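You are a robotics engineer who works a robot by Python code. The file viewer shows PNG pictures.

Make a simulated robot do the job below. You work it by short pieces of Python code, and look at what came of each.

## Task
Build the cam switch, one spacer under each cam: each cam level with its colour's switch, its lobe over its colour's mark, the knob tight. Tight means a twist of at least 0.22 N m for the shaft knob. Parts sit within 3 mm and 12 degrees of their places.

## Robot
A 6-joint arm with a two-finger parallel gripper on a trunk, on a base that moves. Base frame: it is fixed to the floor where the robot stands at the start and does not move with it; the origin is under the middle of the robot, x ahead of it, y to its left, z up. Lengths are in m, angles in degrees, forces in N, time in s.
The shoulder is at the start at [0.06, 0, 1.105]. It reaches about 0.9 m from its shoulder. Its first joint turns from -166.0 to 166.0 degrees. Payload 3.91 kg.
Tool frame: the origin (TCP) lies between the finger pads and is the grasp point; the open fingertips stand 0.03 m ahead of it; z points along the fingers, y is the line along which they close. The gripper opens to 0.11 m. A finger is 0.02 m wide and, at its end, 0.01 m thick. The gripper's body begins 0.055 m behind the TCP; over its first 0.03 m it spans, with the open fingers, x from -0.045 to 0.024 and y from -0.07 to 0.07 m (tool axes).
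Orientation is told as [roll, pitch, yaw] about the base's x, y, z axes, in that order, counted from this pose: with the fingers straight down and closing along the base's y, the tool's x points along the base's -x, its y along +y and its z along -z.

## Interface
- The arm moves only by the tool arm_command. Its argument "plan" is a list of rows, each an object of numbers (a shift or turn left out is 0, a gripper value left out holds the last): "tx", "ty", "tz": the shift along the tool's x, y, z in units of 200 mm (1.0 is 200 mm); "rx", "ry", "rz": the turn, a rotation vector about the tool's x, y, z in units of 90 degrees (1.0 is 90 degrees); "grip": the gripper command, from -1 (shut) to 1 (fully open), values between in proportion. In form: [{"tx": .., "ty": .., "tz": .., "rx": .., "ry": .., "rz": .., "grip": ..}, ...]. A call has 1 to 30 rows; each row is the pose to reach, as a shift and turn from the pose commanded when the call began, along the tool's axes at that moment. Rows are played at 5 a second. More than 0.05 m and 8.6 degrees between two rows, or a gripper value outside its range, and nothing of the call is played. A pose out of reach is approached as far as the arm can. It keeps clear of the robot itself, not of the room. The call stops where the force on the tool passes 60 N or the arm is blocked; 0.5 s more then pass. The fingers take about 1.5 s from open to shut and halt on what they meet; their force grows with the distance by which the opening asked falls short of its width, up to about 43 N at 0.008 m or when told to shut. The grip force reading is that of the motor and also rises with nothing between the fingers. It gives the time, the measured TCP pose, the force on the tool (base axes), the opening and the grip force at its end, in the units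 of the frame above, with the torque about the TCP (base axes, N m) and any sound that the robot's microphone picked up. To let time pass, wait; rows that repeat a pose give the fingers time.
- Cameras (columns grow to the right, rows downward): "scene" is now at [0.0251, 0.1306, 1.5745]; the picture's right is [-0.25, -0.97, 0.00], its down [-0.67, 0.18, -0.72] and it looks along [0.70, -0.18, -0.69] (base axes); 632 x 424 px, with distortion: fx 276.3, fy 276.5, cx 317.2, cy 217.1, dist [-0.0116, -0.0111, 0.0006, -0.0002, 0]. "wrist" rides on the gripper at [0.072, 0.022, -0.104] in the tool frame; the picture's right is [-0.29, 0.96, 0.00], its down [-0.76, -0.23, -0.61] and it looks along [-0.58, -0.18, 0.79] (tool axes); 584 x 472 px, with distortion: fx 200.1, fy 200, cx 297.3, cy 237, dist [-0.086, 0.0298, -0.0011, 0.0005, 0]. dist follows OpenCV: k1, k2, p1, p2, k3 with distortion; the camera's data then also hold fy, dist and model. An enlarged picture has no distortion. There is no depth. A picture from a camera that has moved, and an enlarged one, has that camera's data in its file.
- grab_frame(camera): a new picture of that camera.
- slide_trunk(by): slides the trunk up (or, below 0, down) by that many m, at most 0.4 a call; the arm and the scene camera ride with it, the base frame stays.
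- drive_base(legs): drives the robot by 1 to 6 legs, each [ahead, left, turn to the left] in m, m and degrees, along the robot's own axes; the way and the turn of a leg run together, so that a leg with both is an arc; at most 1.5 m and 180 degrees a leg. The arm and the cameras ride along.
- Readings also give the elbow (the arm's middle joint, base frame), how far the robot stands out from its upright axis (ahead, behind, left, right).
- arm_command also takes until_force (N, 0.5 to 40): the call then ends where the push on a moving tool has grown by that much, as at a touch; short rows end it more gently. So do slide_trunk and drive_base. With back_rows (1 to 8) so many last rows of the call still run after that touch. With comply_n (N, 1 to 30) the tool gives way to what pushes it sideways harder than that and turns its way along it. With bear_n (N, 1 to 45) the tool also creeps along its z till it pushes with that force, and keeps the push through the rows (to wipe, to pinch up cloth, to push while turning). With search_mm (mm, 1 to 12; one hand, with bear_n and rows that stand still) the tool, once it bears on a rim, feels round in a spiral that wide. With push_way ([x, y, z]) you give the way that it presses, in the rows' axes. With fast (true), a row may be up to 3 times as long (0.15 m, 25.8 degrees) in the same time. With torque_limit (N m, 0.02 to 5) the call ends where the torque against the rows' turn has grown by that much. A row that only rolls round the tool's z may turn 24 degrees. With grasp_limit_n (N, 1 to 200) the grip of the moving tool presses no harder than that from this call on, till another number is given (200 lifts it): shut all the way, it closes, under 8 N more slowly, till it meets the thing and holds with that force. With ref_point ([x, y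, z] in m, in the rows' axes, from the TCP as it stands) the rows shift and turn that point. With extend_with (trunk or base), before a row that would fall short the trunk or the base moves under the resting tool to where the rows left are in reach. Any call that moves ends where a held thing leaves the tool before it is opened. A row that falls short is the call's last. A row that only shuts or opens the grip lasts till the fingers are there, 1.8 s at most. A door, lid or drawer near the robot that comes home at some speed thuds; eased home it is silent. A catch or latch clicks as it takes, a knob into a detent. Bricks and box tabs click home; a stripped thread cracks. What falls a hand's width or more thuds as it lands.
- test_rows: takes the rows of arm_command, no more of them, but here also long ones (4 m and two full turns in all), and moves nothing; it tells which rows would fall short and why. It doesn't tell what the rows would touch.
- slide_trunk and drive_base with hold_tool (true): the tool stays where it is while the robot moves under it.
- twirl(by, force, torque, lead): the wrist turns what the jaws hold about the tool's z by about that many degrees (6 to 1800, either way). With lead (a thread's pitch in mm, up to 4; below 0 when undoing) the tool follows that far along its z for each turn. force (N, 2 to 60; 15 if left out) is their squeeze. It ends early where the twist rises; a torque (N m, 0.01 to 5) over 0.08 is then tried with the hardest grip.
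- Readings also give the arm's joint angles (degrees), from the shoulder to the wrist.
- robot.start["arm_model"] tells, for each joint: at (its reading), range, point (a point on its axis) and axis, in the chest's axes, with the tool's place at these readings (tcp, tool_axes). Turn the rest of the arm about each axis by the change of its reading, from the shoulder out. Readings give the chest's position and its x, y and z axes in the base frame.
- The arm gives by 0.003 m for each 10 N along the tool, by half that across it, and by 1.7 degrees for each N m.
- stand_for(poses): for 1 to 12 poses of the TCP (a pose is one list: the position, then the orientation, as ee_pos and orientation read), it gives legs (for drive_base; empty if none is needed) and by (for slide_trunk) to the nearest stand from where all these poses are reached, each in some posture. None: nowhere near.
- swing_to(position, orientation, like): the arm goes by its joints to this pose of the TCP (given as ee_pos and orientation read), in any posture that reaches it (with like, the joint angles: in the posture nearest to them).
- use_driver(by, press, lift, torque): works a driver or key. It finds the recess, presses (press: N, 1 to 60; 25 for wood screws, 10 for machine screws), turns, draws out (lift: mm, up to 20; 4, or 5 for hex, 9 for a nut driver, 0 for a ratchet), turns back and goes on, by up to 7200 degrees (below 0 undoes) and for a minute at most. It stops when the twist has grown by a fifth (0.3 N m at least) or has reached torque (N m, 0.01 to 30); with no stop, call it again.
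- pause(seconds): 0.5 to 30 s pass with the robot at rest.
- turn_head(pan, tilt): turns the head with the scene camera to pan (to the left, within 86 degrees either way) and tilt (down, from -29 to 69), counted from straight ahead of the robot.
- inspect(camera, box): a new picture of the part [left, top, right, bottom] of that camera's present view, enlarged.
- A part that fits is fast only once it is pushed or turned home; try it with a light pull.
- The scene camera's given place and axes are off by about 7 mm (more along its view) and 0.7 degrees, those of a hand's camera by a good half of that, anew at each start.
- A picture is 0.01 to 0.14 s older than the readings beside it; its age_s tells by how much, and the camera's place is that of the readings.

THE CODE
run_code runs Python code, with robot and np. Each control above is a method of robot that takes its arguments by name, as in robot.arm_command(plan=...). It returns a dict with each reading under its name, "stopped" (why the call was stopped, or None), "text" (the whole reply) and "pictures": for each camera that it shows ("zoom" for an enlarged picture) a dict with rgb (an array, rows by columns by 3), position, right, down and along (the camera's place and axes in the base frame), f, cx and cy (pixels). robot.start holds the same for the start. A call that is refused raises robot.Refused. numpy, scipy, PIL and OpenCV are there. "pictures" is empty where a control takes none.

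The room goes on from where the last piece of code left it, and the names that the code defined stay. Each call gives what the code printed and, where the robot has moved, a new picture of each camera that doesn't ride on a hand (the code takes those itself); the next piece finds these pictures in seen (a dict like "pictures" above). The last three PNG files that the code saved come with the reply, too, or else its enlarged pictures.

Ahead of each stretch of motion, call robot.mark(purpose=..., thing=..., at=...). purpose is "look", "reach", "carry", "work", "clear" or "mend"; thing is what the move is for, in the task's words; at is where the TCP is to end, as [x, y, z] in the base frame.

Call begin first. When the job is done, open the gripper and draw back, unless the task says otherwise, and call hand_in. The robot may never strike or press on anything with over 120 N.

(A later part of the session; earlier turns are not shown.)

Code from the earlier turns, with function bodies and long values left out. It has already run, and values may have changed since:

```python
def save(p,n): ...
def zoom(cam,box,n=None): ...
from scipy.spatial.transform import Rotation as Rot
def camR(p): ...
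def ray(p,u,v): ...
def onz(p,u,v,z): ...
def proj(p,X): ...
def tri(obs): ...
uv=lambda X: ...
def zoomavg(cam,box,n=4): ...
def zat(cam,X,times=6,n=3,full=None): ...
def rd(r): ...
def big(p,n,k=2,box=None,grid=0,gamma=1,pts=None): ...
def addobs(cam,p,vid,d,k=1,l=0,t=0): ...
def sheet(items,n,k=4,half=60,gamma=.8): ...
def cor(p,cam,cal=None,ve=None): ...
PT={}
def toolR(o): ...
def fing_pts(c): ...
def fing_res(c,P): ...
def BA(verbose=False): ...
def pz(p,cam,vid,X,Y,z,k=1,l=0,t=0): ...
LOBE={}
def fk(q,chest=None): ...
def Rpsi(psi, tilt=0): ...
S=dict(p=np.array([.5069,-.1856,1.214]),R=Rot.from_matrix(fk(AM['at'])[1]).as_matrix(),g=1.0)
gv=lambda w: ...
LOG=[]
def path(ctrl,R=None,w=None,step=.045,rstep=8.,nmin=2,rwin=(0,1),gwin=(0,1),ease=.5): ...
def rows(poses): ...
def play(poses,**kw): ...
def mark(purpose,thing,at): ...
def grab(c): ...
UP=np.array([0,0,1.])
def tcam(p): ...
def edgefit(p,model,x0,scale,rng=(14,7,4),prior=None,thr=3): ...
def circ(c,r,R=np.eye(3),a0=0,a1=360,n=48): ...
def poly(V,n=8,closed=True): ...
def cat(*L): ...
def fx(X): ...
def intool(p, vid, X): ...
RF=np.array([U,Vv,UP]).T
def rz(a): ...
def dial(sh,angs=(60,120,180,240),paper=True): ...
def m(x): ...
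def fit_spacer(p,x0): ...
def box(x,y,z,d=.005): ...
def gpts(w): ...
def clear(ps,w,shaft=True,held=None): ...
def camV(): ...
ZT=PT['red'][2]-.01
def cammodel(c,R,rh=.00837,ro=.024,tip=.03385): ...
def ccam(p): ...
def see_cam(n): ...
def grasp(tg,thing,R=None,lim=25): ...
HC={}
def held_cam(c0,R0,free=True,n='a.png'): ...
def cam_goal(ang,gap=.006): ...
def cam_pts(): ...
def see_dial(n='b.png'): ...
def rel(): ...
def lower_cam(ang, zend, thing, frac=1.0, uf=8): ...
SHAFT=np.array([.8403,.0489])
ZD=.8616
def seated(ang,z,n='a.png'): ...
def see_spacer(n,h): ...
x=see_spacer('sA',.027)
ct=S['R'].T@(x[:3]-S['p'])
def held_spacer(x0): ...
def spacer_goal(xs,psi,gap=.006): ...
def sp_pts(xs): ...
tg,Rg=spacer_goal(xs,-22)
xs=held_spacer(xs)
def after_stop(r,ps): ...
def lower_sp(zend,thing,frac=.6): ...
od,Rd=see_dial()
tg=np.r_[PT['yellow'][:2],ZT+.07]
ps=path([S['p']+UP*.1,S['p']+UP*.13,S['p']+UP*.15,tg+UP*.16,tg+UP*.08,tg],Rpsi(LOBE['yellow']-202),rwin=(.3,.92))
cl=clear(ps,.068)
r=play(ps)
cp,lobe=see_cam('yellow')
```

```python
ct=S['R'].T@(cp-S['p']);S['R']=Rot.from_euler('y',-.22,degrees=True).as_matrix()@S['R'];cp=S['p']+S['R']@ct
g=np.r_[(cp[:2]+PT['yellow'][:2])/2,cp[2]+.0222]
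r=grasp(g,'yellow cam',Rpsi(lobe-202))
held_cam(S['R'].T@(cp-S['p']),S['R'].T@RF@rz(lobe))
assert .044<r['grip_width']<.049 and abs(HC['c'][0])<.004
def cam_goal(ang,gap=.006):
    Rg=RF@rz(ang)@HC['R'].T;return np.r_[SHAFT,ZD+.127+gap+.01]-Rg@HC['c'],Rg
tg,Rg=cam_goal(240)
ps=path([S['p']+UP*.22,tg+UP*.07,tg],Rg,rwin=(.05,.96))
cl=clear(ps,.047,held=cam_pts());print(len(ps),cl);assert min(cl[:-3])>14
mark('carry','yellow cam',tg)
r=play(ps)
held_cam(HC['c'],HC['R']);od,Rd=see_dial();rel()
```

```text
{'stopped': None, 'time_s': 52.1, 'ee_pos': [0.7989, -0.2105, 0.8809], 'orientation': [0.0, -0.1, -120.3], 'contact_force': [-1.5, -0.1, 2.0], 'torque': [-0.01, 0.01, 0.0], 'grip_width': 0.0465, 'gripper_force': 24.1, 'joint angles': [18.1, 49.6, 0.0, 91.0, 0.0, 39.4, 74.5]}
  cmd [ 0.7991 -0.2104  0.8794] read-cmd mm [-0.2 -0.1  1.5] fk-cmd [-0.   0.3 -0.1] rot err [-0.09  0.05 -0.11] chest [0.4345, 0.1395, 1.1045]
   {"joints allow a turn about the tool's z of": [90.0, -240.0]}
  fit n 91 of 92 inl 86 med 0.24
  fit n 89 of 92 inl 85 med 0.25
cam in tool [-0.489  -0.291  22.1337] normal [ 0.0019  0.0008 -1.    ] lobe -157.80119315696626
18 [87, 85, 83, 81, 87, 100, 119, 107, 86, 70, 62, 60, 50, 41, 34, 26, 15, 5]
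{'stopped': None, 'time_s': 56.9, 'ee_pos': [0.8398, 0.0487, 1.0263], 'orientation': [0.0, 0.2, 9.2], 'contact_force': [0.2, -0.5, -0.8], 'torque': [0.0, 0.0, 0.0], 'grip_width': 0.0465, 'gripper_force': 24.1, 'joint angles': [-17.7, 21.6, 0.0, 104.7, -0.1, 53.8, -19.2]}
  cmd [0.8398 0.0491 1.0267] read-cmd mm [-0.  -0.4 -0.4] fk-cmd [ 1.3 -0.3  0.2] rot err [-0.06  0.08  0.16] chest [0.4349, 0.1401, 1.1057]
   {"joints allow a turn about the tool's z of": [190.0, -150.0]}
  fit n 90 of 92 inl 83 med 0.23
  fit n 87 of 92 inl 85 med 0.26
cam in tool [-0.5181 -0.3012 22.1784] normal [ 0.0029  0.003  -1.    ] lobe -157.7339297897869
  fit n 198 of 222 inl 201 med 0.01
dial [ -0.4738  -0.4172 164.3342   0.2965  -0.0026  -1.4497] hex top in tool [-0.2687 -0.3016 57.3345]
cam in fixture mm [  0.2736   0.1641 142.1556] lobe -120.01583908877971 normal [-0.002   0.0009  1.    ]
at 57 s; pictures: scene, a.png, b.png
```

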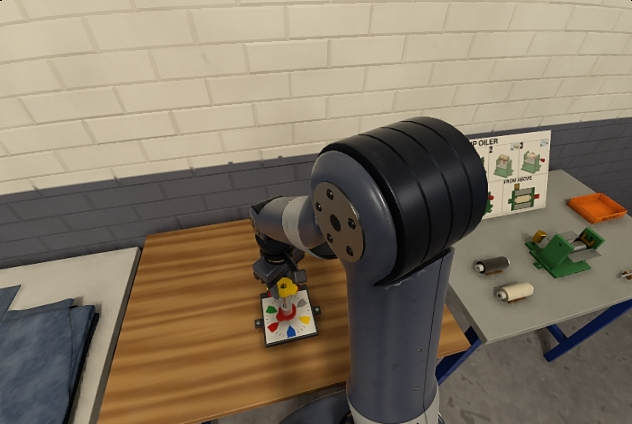

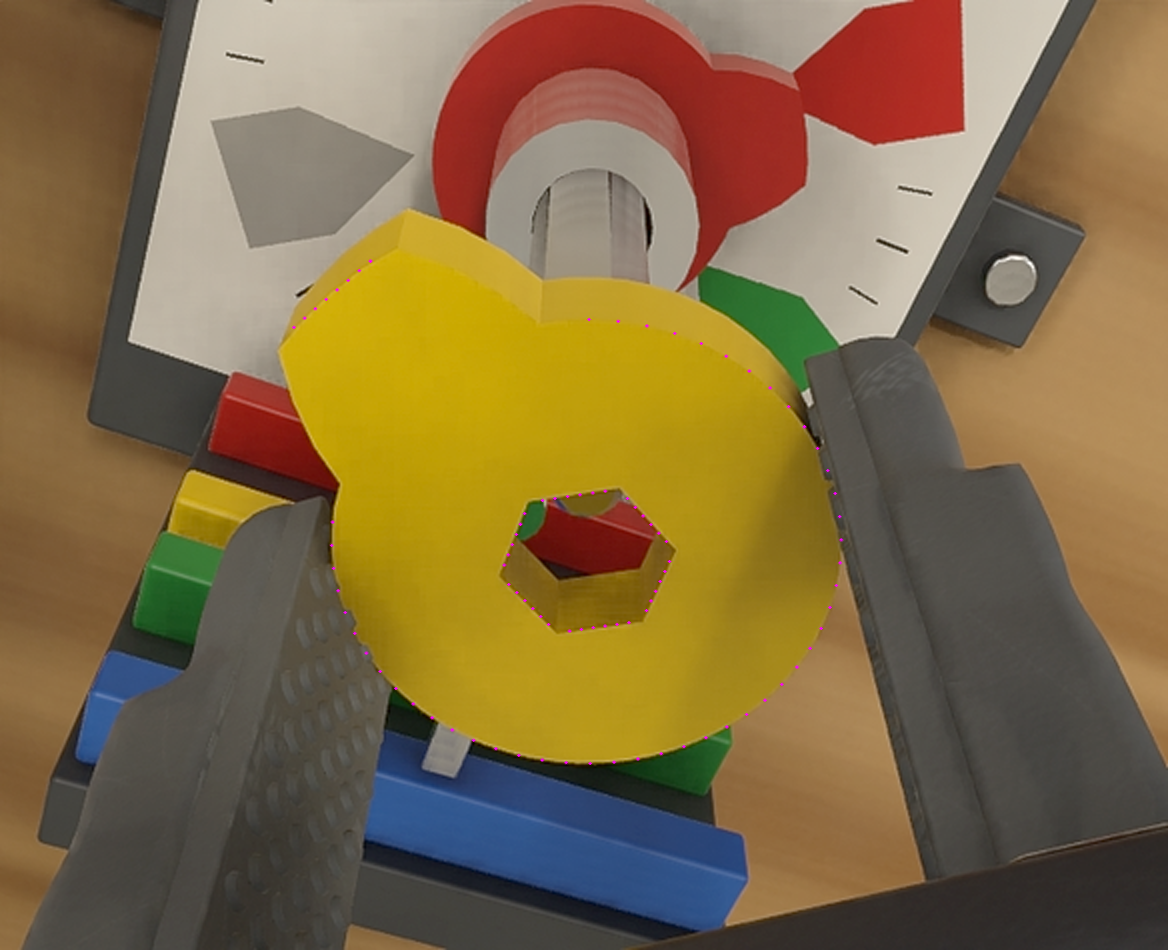

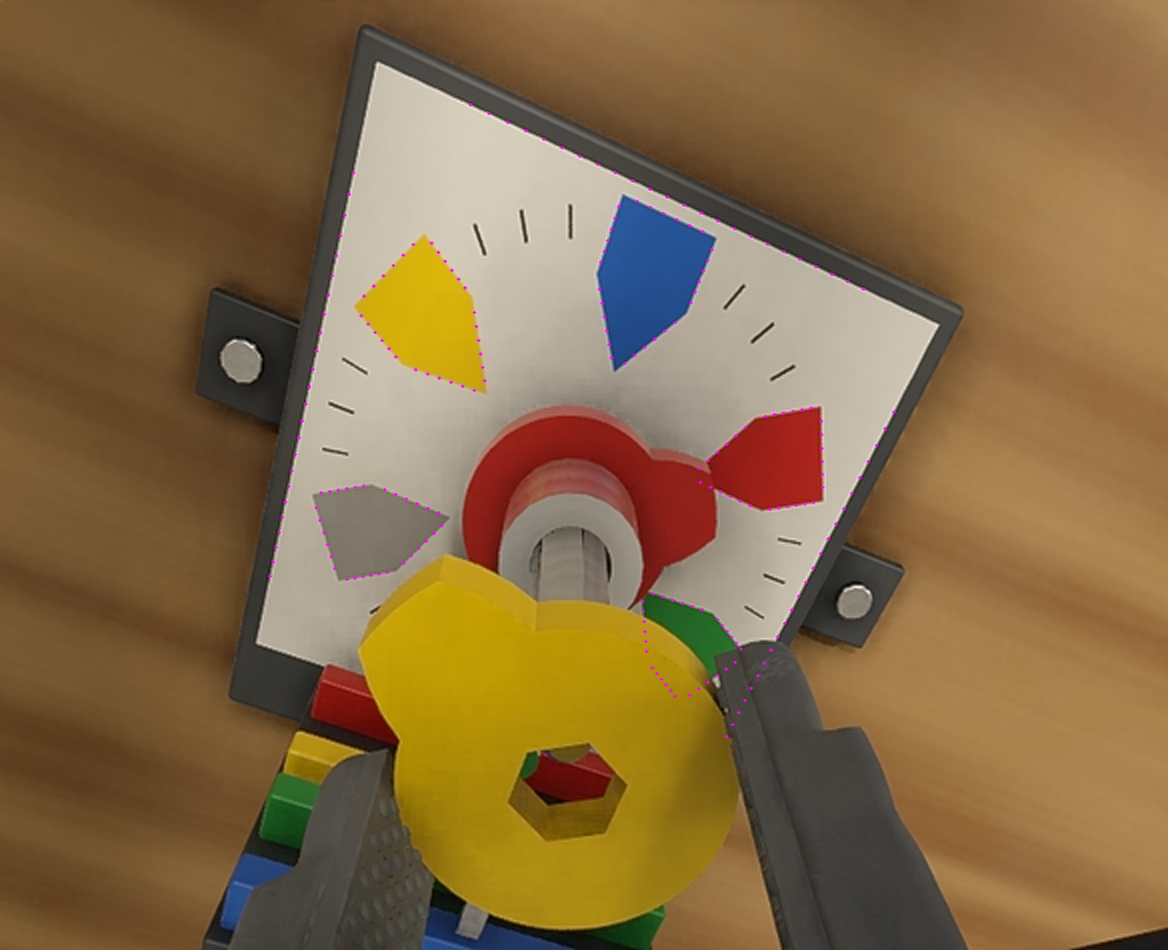

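```python
def lower_cam(ang,zend,thing,frac=.4,uf=12):
    Rw=S['R']@Rd;c=Rd.T@(HC['c']-od)
    M=Rd.T@HC['R'];dl=ang-np.degrees(np.arctan2(M[1,0],M[0,0]));Rg=rz(dl)@S['R']
    if np.hypot(*M[:2,2])>.015: Rg=Rw@rz(ang)@HC['R'].T
    p1=S['p']+S['R']@HC['c']-frac*Rw@np.r_[c[:2],0]-Rg@HC['c'];D=c[2]-zend;n=int(np.ceil(D/.005))
    ps=[(p1-UP*z,Rg,None) for z in np.linspace(D/n,D,n)];cl=min(clear(ps,.047,shaft=False));print('clear',cl);assert cl>=3
    mark('carry',thing,ps[-1][0]);r=play(ps,until_force=uf);after_stop(r,ps);return r
r=lower_cam(240,.0612,'yellow cam')
od,Rd=see_dial();rel()
```

```text
clear 8
{'stopped': None, 'time_s': 60.7, 'ee_pos': [0.8395, 0.0486, 0.9474], 'orientation': [-0.2, -0.3, 9.1], 'contact_force': [4.4, 0.7, 0.7], 'torque': [0.01, -0.12, -0.01], 'grip_width': 0.0465, 'gripper_force': 23.6, 'joint angles': [-17.6, 31.6, 0.0, 108.7, 0.0, 39.4, -19.3]}
  cmd [0.8397 0.0491 0.9458] read-cmd mm [-0.2 -0.5  1.6] fk-cmd [ 0.8 -0.5  2.6] rot err [-0.18 -0.44  0.04] chest [0.4354, 0.1401, 1.1057]
   {"joints allow a turn about the tool's z of": [190.0, -150.0]}
  fit n 174 of 222 inl 176 med 0.04
dial [-0.7549 -0.1602 85.8028 -0.3281  3.4592 -1.8243] hex top in tool [ -0.9202  -0.1112 -21.1971]
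cam in fixture mm [-0.1611 -0.3396 63.6239] lobe -120.0213988644712 normal [-0.0051 -0.0007  1.    ]
at 61 s; pictures: scene, b.png
```

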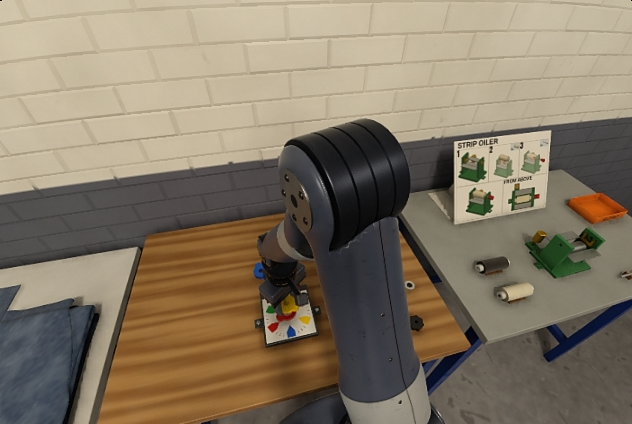

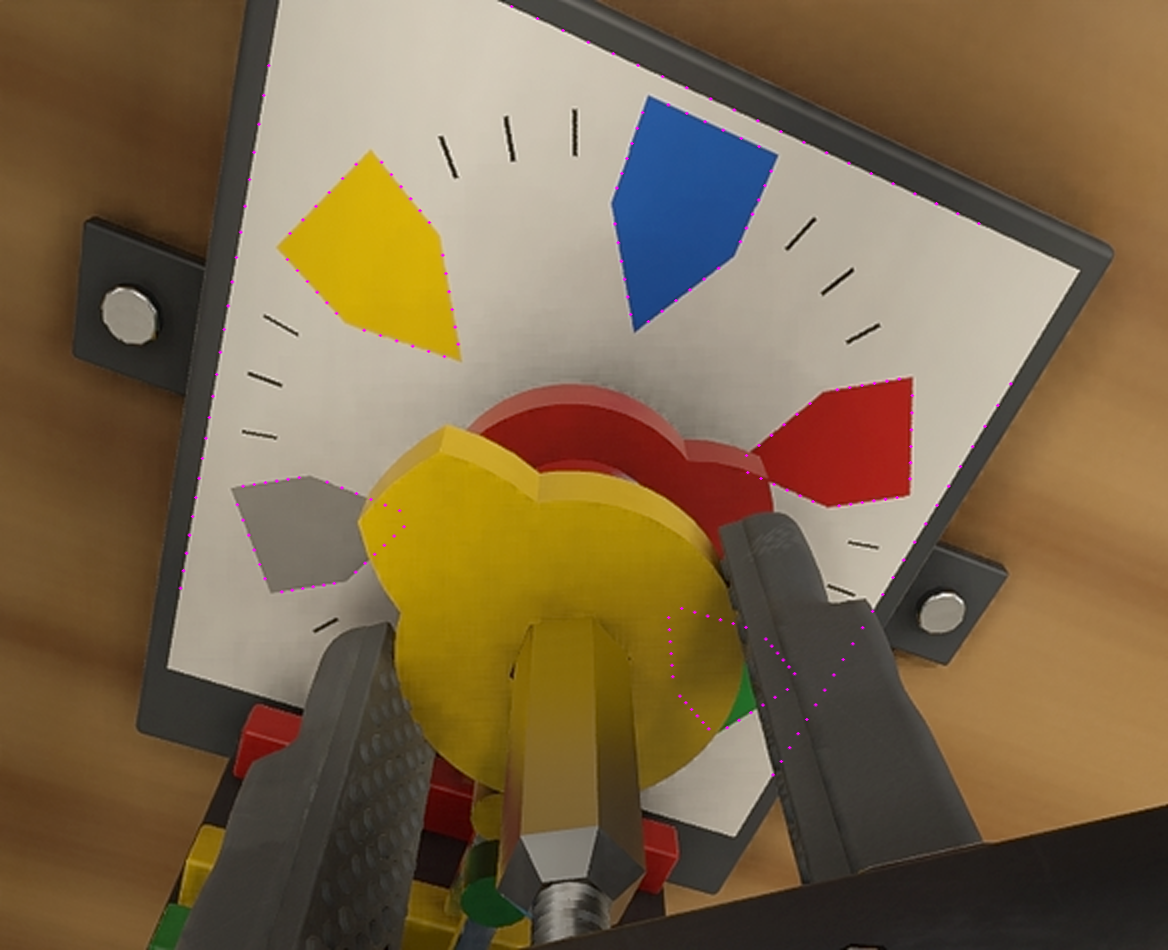

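```python
mark('clear','yellow cam',S['p'])
r=play([(S['p'],S['R'],gv(.057))])
od,Rd=see_dial();seated(240,.0615);print('shaft in cmd frame',S['p']+S['R']@od)
tg=np.r_[PT['sD'][:2],PT['sD'][2]+.058]
ps=path([S['p']+UP*.1,S['p']+UP*.13,S['p']+UP*.14,tg+UP*.15,tg+UP*.08,tg],Rpsi(10),rwin=(.35,.9))
cl=clear(ps,.057);print(len(ps),cl);assert min(cl)>=7
mark('reach','spacer for the green cam',tg)
r=play(ps)
x=see_spacer('sD',.009)
```

```text
{'stopped': None, 'time_s': 62.1, 'ee_pos': [0.8395, 0.0484, 0.9471], 'orientation': [-0.3, -0.2, 9.1], 'contact_force': [0.2, 0.3, 0.7], 'torque': [0.0, -0.01, 0.0], 'grip_width': 0.0566, 'gripper_force': 0.0, 'joint angles': [-17.6, 31.7, 0.0, 108.6, -0.1, 39.4, -19.2]}
  cmd [0.8397 0.0491 0.9458] read-cmd mm [-0.2 -0.7  1.3] fk-cmd [ 0.9 -0.8  2.5] rot err [-0.29 -0.36  0.04] chest [0.435, 0.1401, 1.1057]
   {'mean force': [1.0, -0.09, -0.17], "joints allow a turn about the tool's z of": [190.0, -150.0]}
  fit n 183 of 222 inl 184 med 0.01
dial [-0.8456  0.1466 85.5481 -1.2318  2.8673 -1.9676] hex top in tool [ -0.9476   0.0988 -21.4519]
  fit n 48 of 56 inl 46 med 0.16
seated [  0.01    -0.1635  61.2594 235.5287]
shaft in cmd frame [0.8403 0.0494 0.8602]
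18 [11, 11, 11, 14, 16, 33, 44, 59, 69, 96, 128, 159, 183, 200, 207, 209, 205, 201]
{'stopped': None, 'time_s': 66.8, 'ee_pos': [0.8144, -0.3129, 0.9154], 'orientation': [0.1, -0.2, -18.7], 'contact_force': [-0.3, -0.1, 0.2], 'torque': [-0.01, 0.01, 0.0], 'grip_width': 0.0566, 'gripper_force': 0.0, 'joint angles': [24.7, 54.7, 0.0, 70.7, 0.3, 54.4, -34.0]}
  cmd [ 0.8148 -0.314   0.9145] read-cmd mm [-0.4  1.1  0.9] fk-cmd [ 0.9 -0.3  0.6] rot err [ 0.03 -0.22  0.06] chest [0.4351, 0.1392, 1.1049]
   {"joints allow a turn about the tool's z of": [200.0, -130.0]}
  fit n 96 of 96 inl 93 med 0.49
  fit n 116 of 116 inl 116 med 0.23
sD [ 814.194  -314.905   855.1161    9.0304] vs [ 814.7634 -313.9872  856.4804]
at 67 s; pictures: scene, b.png, a.png, c.png
```

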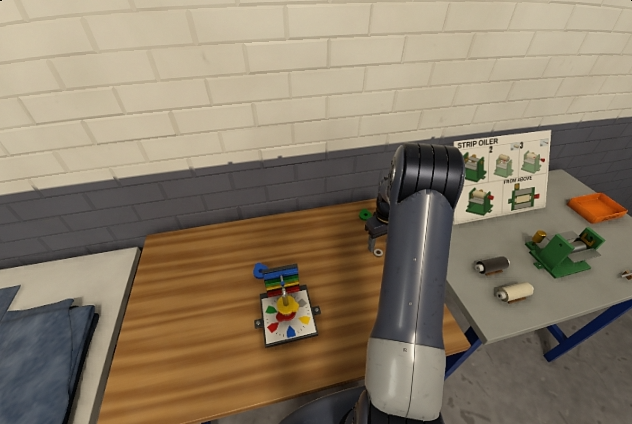

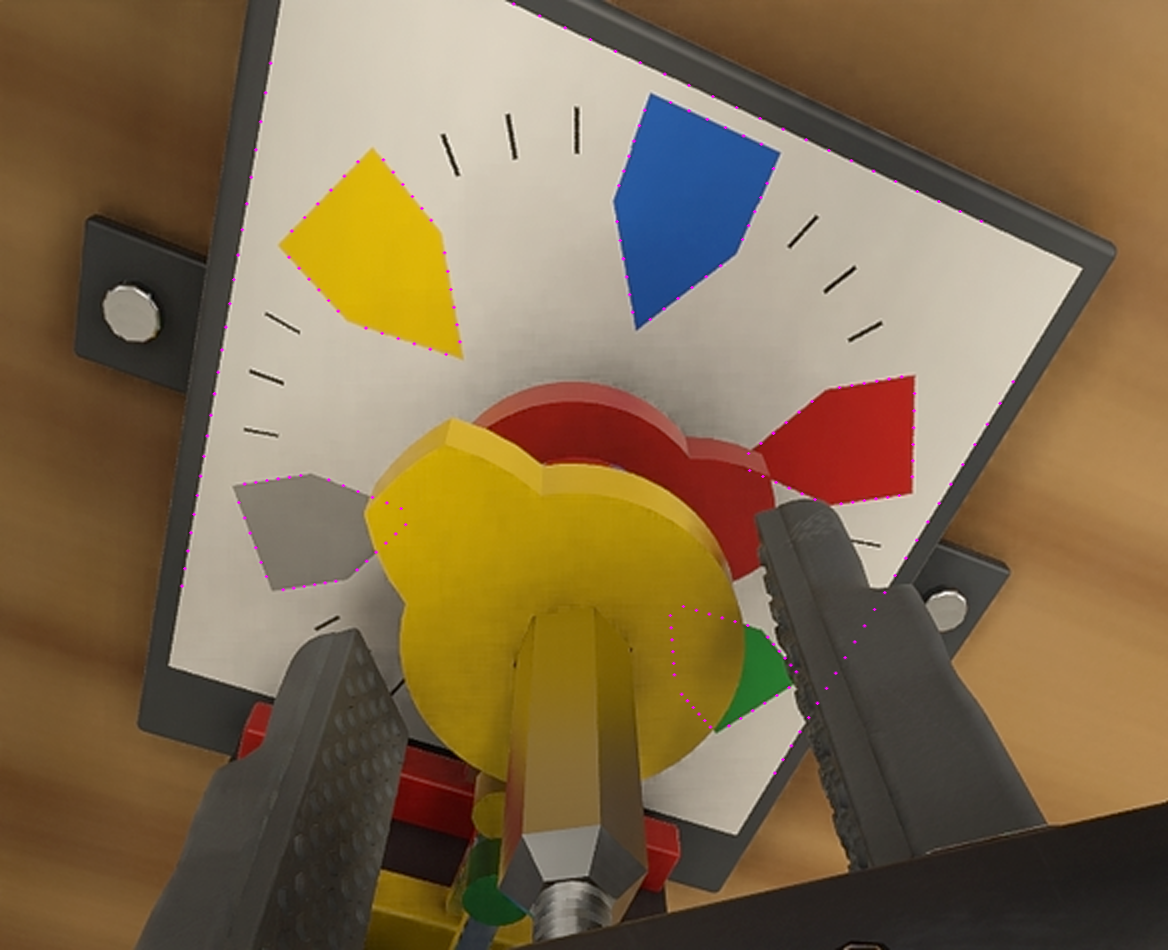

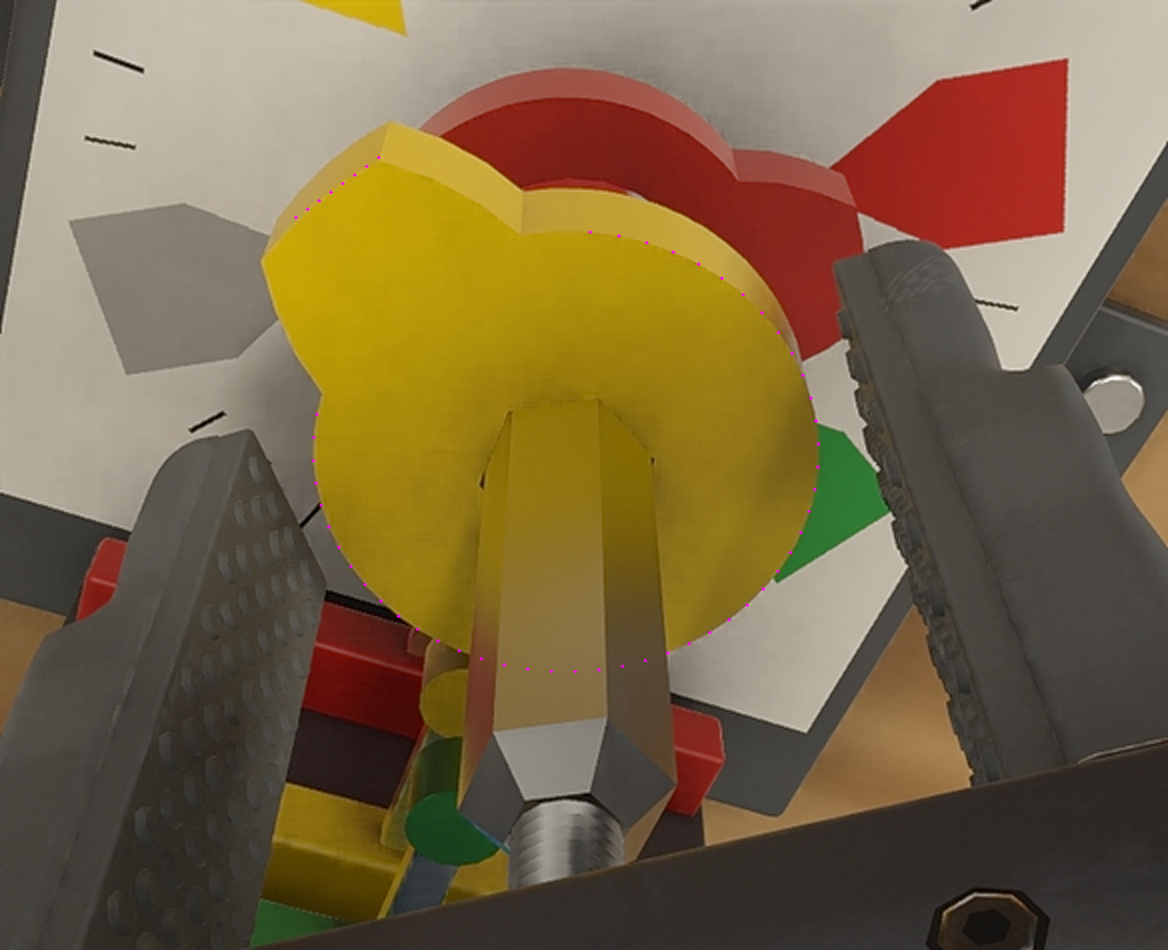

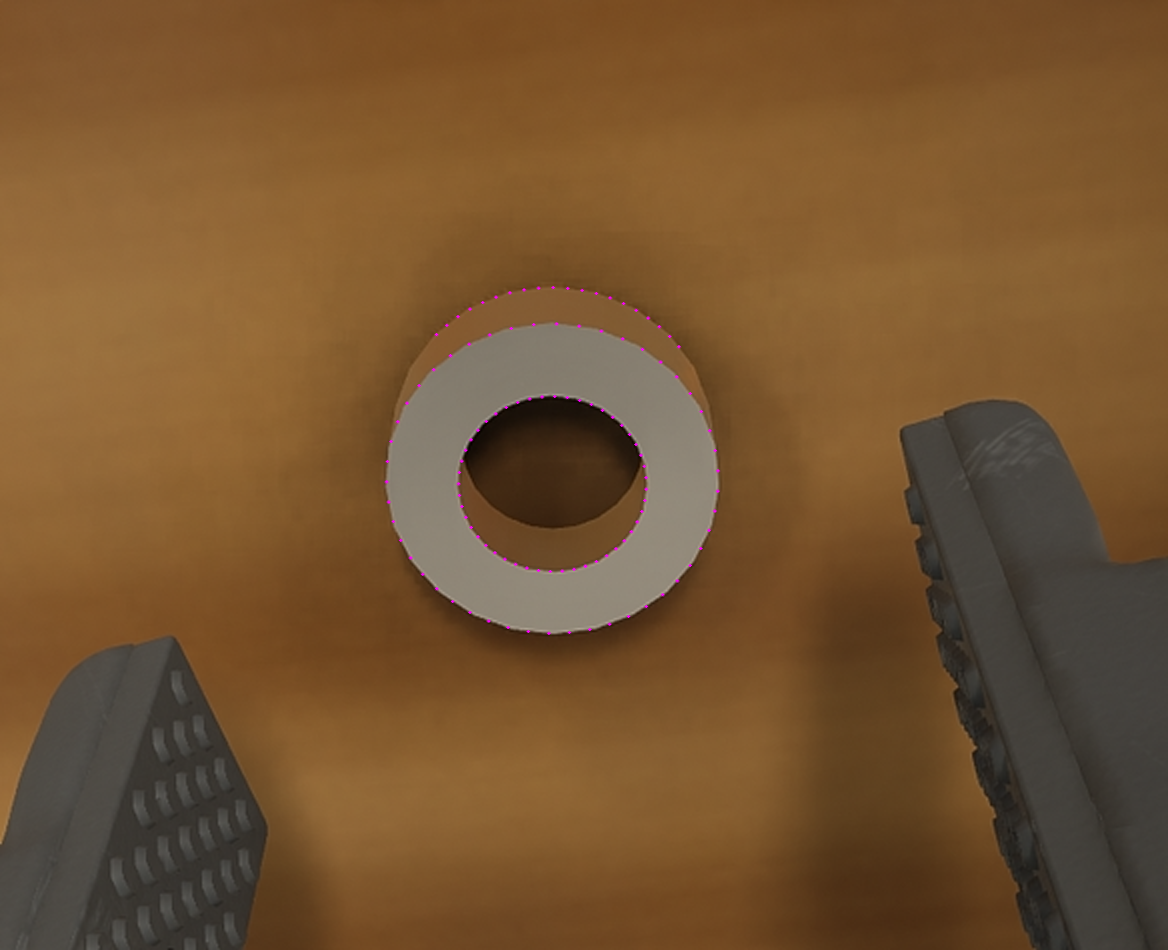

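```python
cp=x[:3]
r=grasp(cp+UP*.0232,'spacer for the green cam')
xs=held_spacer([*(S['R'].T@(cp-S['p'])),.009])
assert .025<r['grip_width']<.031 and abs(xs[0])<.004
SHAFT=np.array([.8407,.0489])
tg,Rg=spacer_goal(xs,-5)
ps=path([S['p']+UP*.22,tg+UP*.07,tg],Rg)
cl=clear(ps,.028,held=sp_pts(xs));print(len(ps),cl);assert min(cl[:-2])>14
mark('carry','spacer for the green cam',tg)
r=play(ps)
xs=held_spacer(xs);od,Rd=see_dial();print('spacer in fixture',Rd.T@(xs[:3]+[0,0,xs[3]]-od)*1e3,Rd[:,2])
```

```text
{'stopped': None, 'time_s': 68.9, 'ee_pos': [0.816, -0.3151, 0.8798], 'orientation': [0.1, 0.1, -18.7], 'contact_force': [-0.1, -0.5, 1.8], 'torque': [-0.04, -0.02, 0.02], 'grip_width': 0.0279, 'gripper_force': 22.7, 'joint angles': [24.6, 58.7, 0.0, 70.2, 0.0, 51.1, -33.6]}
  cmd [ 0.8142 -0.3149  0.8783] read-cmd mm [ 1.8 -0.2  1.5] fk-cmd [ 2.2 -0.2  1.5] rot err [0.13 0.06 0.06] chest [0.4351, 0.1392, 1.1049]
   {"joints allow a turn about the tool's z of": [200.0, -140.0]}
  fit n 122 of 128 inl 117 med 0.21
spacer [ 0.7312 -0.356  23.442   8.9158]
16 [189, 195, 201, 202, 191, 177, 163, 134, 102, 77, 61, 53, 40, 29, 19, 6]
{'stopped': None, 'time_s': 73.2, 'ee_pos': [0.8412, 0.0487, 1.0251], 'orientation': [0.3, 0.0, -33.6], 'contact_force': [-0.8, 0.6, 0.3], 'torque': [0.02, 0.0, -0.02], 'grip_width': 0.0283, 'gripper_force': 22.2, 'joint angles': [-17.5, 21.6, 0.0, 104.7, 0.2, 53.6, 23.1]}
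  cmd [0.8415 0.0488 1.027 ] read-cmd mm [-0.3 -0.1 -1.9] fk-cmd [-1.  -0.2 -0.4] rot err [ 0.25 -0.17  0.16] chest [0.4336, 0.1405, 1.1053]
   {"joints allow a turn about the tool's z of": [150.0, -190.0]}
  fit n 116 of 128 inl 107 med 0.23
spacer [ 0.6435 -0.3758 23.5001  9.0165]
  fit n 210 of 222 inl 213 med 0.02
dial [  0.259   -1.34   164.1244   2.3649  -0.9246   0.6363] hex top in tool [ 0.3578 -1.0869 57.1248]
spacer in fixture [ -0.2055   0.6732 131.6101] [ 0.0009  0.0024 -1.    ]
at 73 s; pictures: scene, a.png, b.png
```

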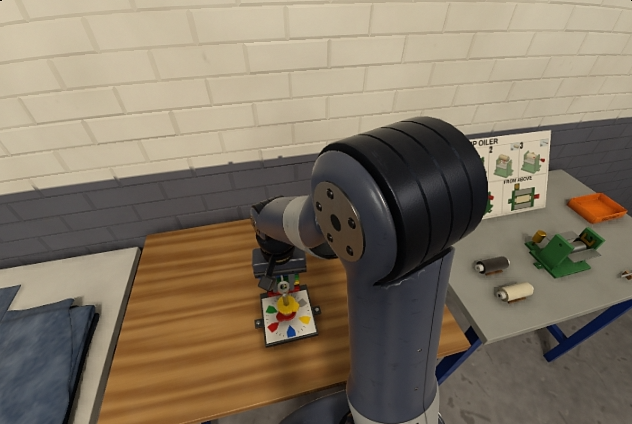

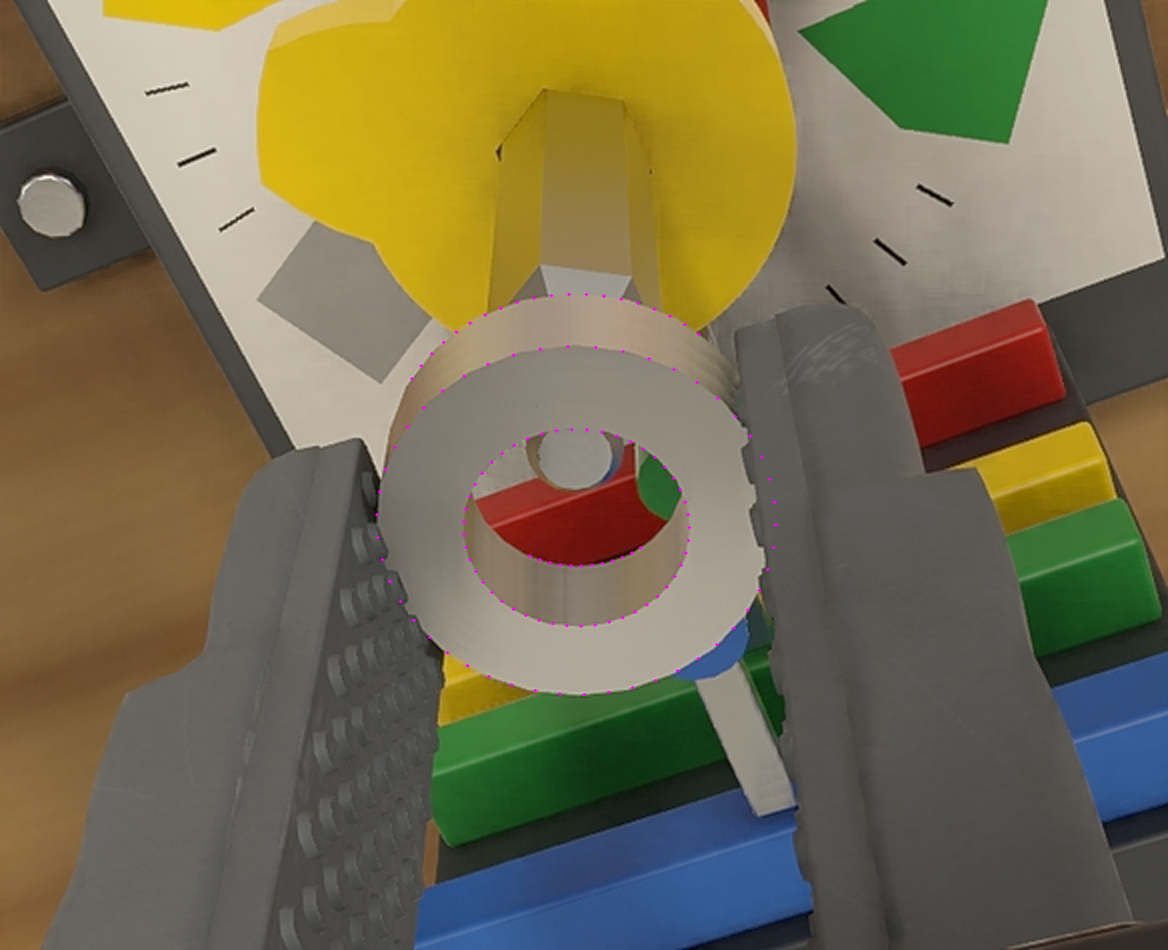

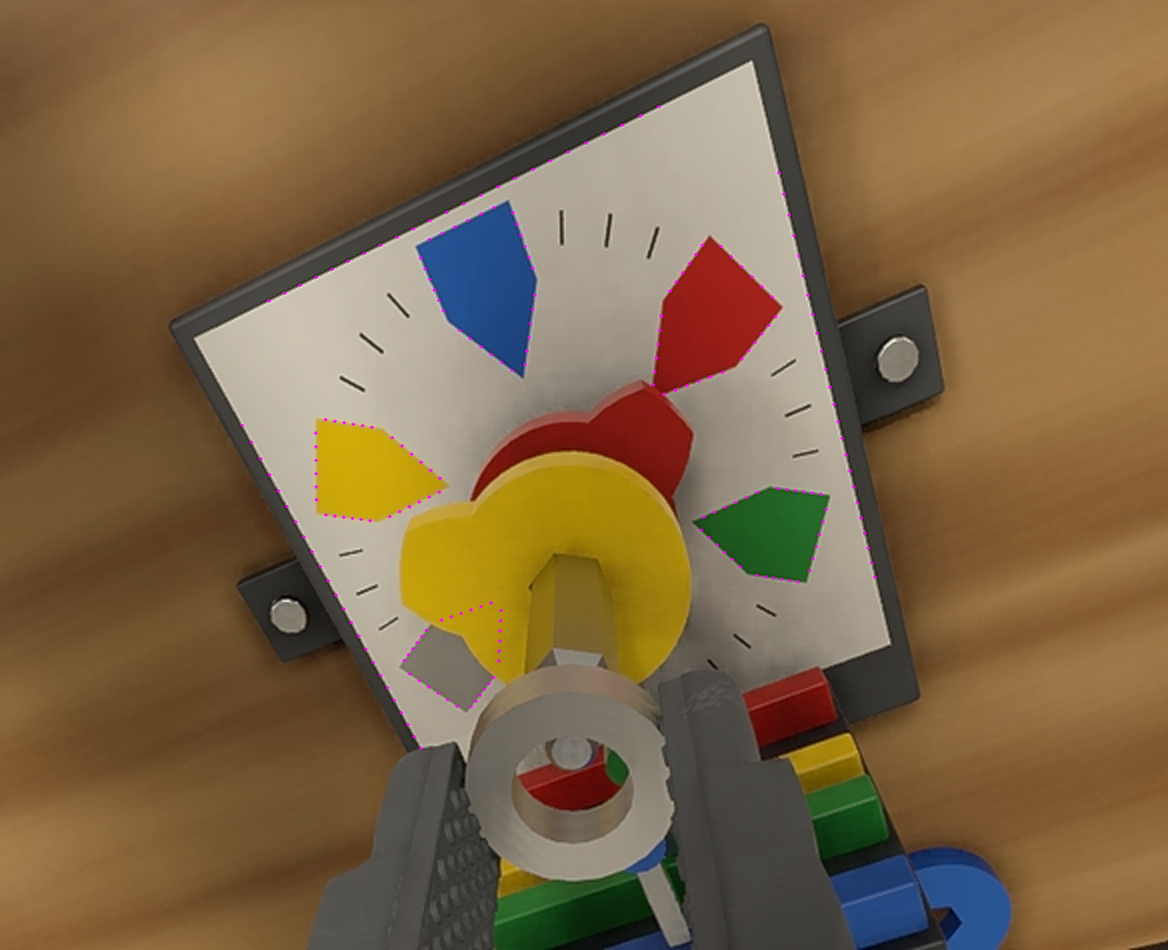

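```python
r=lower_sp(.0605,'spacer for the green cam',frac=.4)
od,Rd=see_dial();print('spacer in fixture',Rd.T@(xs[:3]+[0,0,xs[3]]-od)*1e3,Rd[:,2])
for tl in(0,8,12,16,20,25):
    Rg=Rpsi(LOBE['green']-20,tl);g=PT['green']-Rg@[.002,0,.023]
    print(tl,robot.test_rows(plan=rows([(S['p']+UP*.1,S['R'],None),(g+UP*.03-Rg[:,2]*.02,Rg,None),(g,Rg,None)]))['text'])
```

```text
clear 15
{'stopped': None, 'time_s': 76.6, 'ee_pos': [0.8402, 0.0486, 0.9546], 'orientation': [0.3, 0.1, -33.6], 'contact_force': [-1.0, -0.8, 0.0], 'torque': [0.0, 0.01, 0.03], 'grip_width': 0.0283, 'gripper_force': 22.4, 'joint angles': [-17.3, 30.7, 0.0, 108.1, 0.3, 41.1, 22.8]}
  cmd [0.8414 0.0485 0.9558] read-cmd mm [-1.2  0.1 -1.2] fk-cmd [-1.4 -0.9 -0. ] rot err [ 0.31 -0.08  0.16] chest [0.4338, 0.1405, 1.1053]
   {"joints allow a turn about the tool's z of": [150.0, -190.0]}
  fit n 191 of 222 inl 194 med 0.03
dial [ 0.5075  0.0899 93.4957  3.0218 -0.6682  0.8003] hex top in tool [  0.5789   0.4133 -13.5038]
spacer in fixture [-0.1511 -0.6393 60.9775] [ 0.0007  0.003  -1.    ]
0 would fall short: row 2, 3 (row 2: joint 3 at its end (1 is at the shoulder); short by 0.024 m and 1.0 degrees; no clear posture reaches the last pose from here; it does with the base 0.1 m ahead and 0.0 to the left; it does with the tool turned by [-9.0, -29.0, 0.0] degrees about the base axes; with extend_with the robot looks for a place from which the rows are in reach)
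8 every row is in reach
12 every row is in reach
16 every row is in reach
20 every row is in reach
25 every row is in reach
at 77 s; pictures: scene, b.png
```

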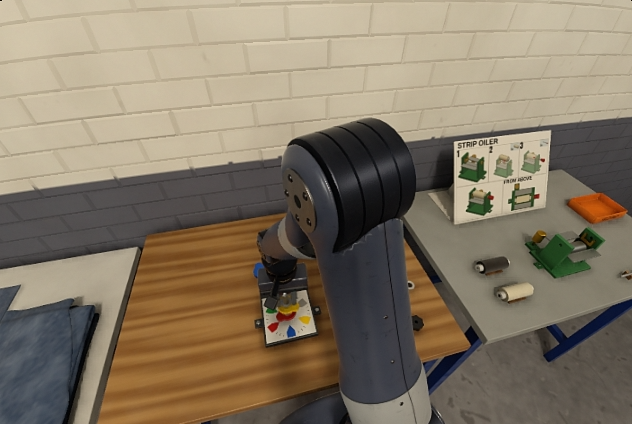

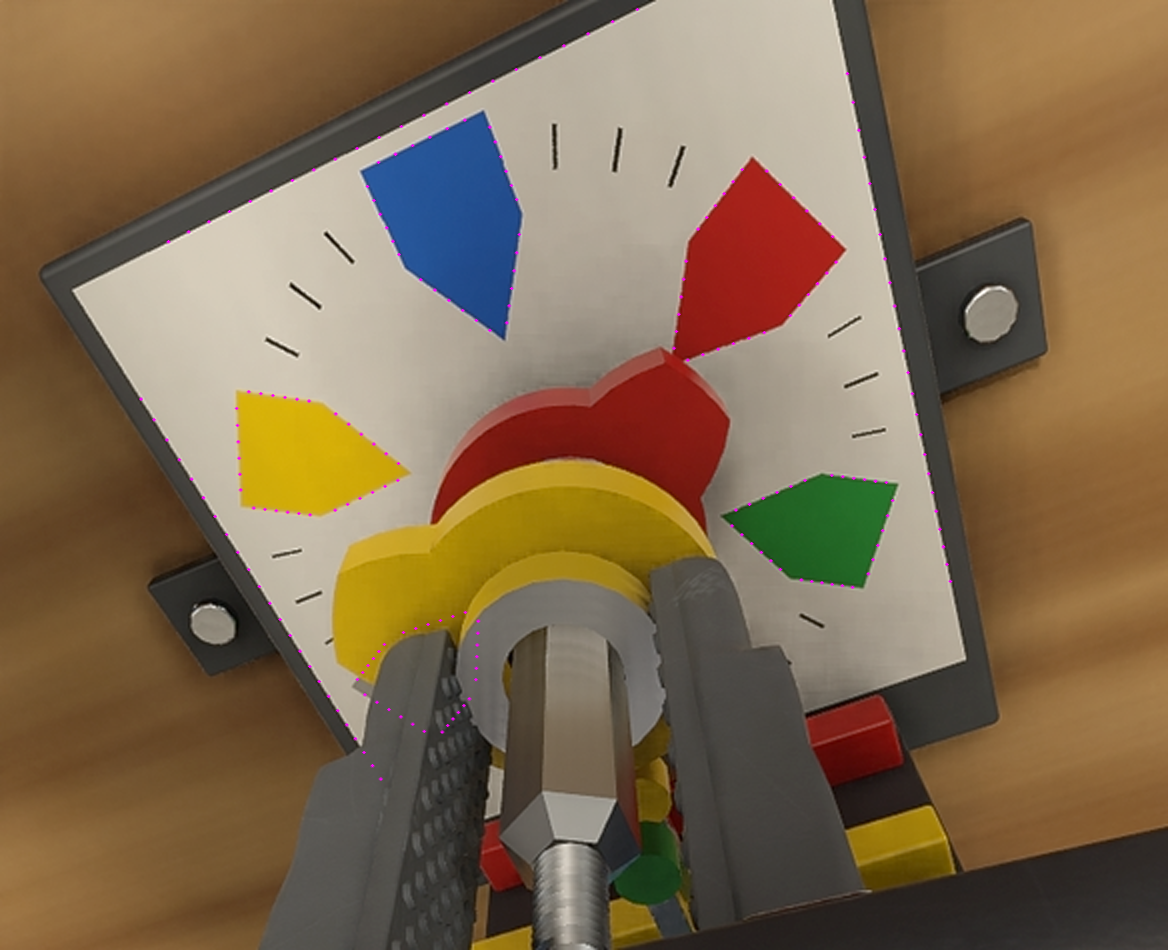

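```python
psi=LOBE['green']-22;Rg=Rpsi(psi,14);fw=RF@rz(psi)@[1,0,0]
tg=np.r_[PT['green'][:2],ZT+.033]-fw*.0043-Rg[:,2]*.04
ps=path([S['p']+UP*.1,S['p']+UP*.13,S['p']+UP*.14,tg+UP*.12-fw*.06,tg-Rg[:,2]*.07,tg],Rg,rwin=(.22,.8))
cl=clear(ps,.068);tr=robot.test_rows(plan=rows(ps))['text'];print(len(ps),cl,tr);assert min(cl)>12 and 'every row' in tr
mark('clear','spacer for the green cam',S['p'])
r=play([(S['p'],S['R'],gv(.068))])
mark('reach','green cam',tg)
r=play(ps)
cp,lobe=see_cam('green');big(grab('wrist'),'a.png',2);big(zat('scene',PT['top']-UP*.06),'b.png',2,gamma=.7);
```

```text
21 [25, 25, 25, 25, 27, 37, 52, 55, 55, 74, 108, 141, 144, 155, 171, 189, 206, 220, 231, 236, 238] every row is in reach
{'stopped': None, 'time_s': 77.6, 'ee_pos': [0.8396, 0.0481, 0.9574], 'orientation': [0.2, 0.1, -33.6], 'contact_force': [0.1, 0.3, 1.4], 'torque': [-0.01, -0.02, 0.02], 'grip_width': 0.0682, 'gripper_force': 0.0, 'joint angles': [-17.3, 30.6, 0.0, 108.2, 0.3, 41.2, 22.9]}
  cmd [0.8414 0.0485 0.9558] read-cmd mm [-1.8 -0.4  1.6] fk-cmd [-2.4 -0.8  0.2] rot err [ 0.22 -0.03  0.16] chest [0.4337, 0.1405, 1.1053]
   {'mean force': [0.07, -0.09, 0.18], "joints allow a turn about the tool's z of": [150.0, -190.0]}
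{'stopped': None, 'time_s': 83.0, 'ee_pos': [0.9581, -0.4121, 0.9214], 'orientation': [0.3, -14.0, -63.8], 'contact_force': [-0.6, -0.1, 0.2], 'torque': [0.05, -0.01, 0.01], 'grip_width': 0.0682, 'gripper_force': 0.0, 'joint angles': [19.1, 73.1, 0.0, 32.4, -4.3, 61.0, 18.4]}
  cmd [ 0.9583 -0.4104  0.9193] read-cmd mm [-0.2 -1.7  2.1] fk-cmd [ 0.2 -2.4  2.4] rot err [ 0.13 -0.26 -0.14] chest [0.4348, 0.1379, 1.1057]
   {"joints allow a turn about the tool's z of": [150.0, -190.0]}
  fit n 92 of 92 inl 90 med 0.24
green [ 963.9042 -423.1941  856.3758  -12.1548] vs [ 964.5294 -422.8937  857.538 ]
at 83 s; pictures: scene, c.png, a.png, b.png
```

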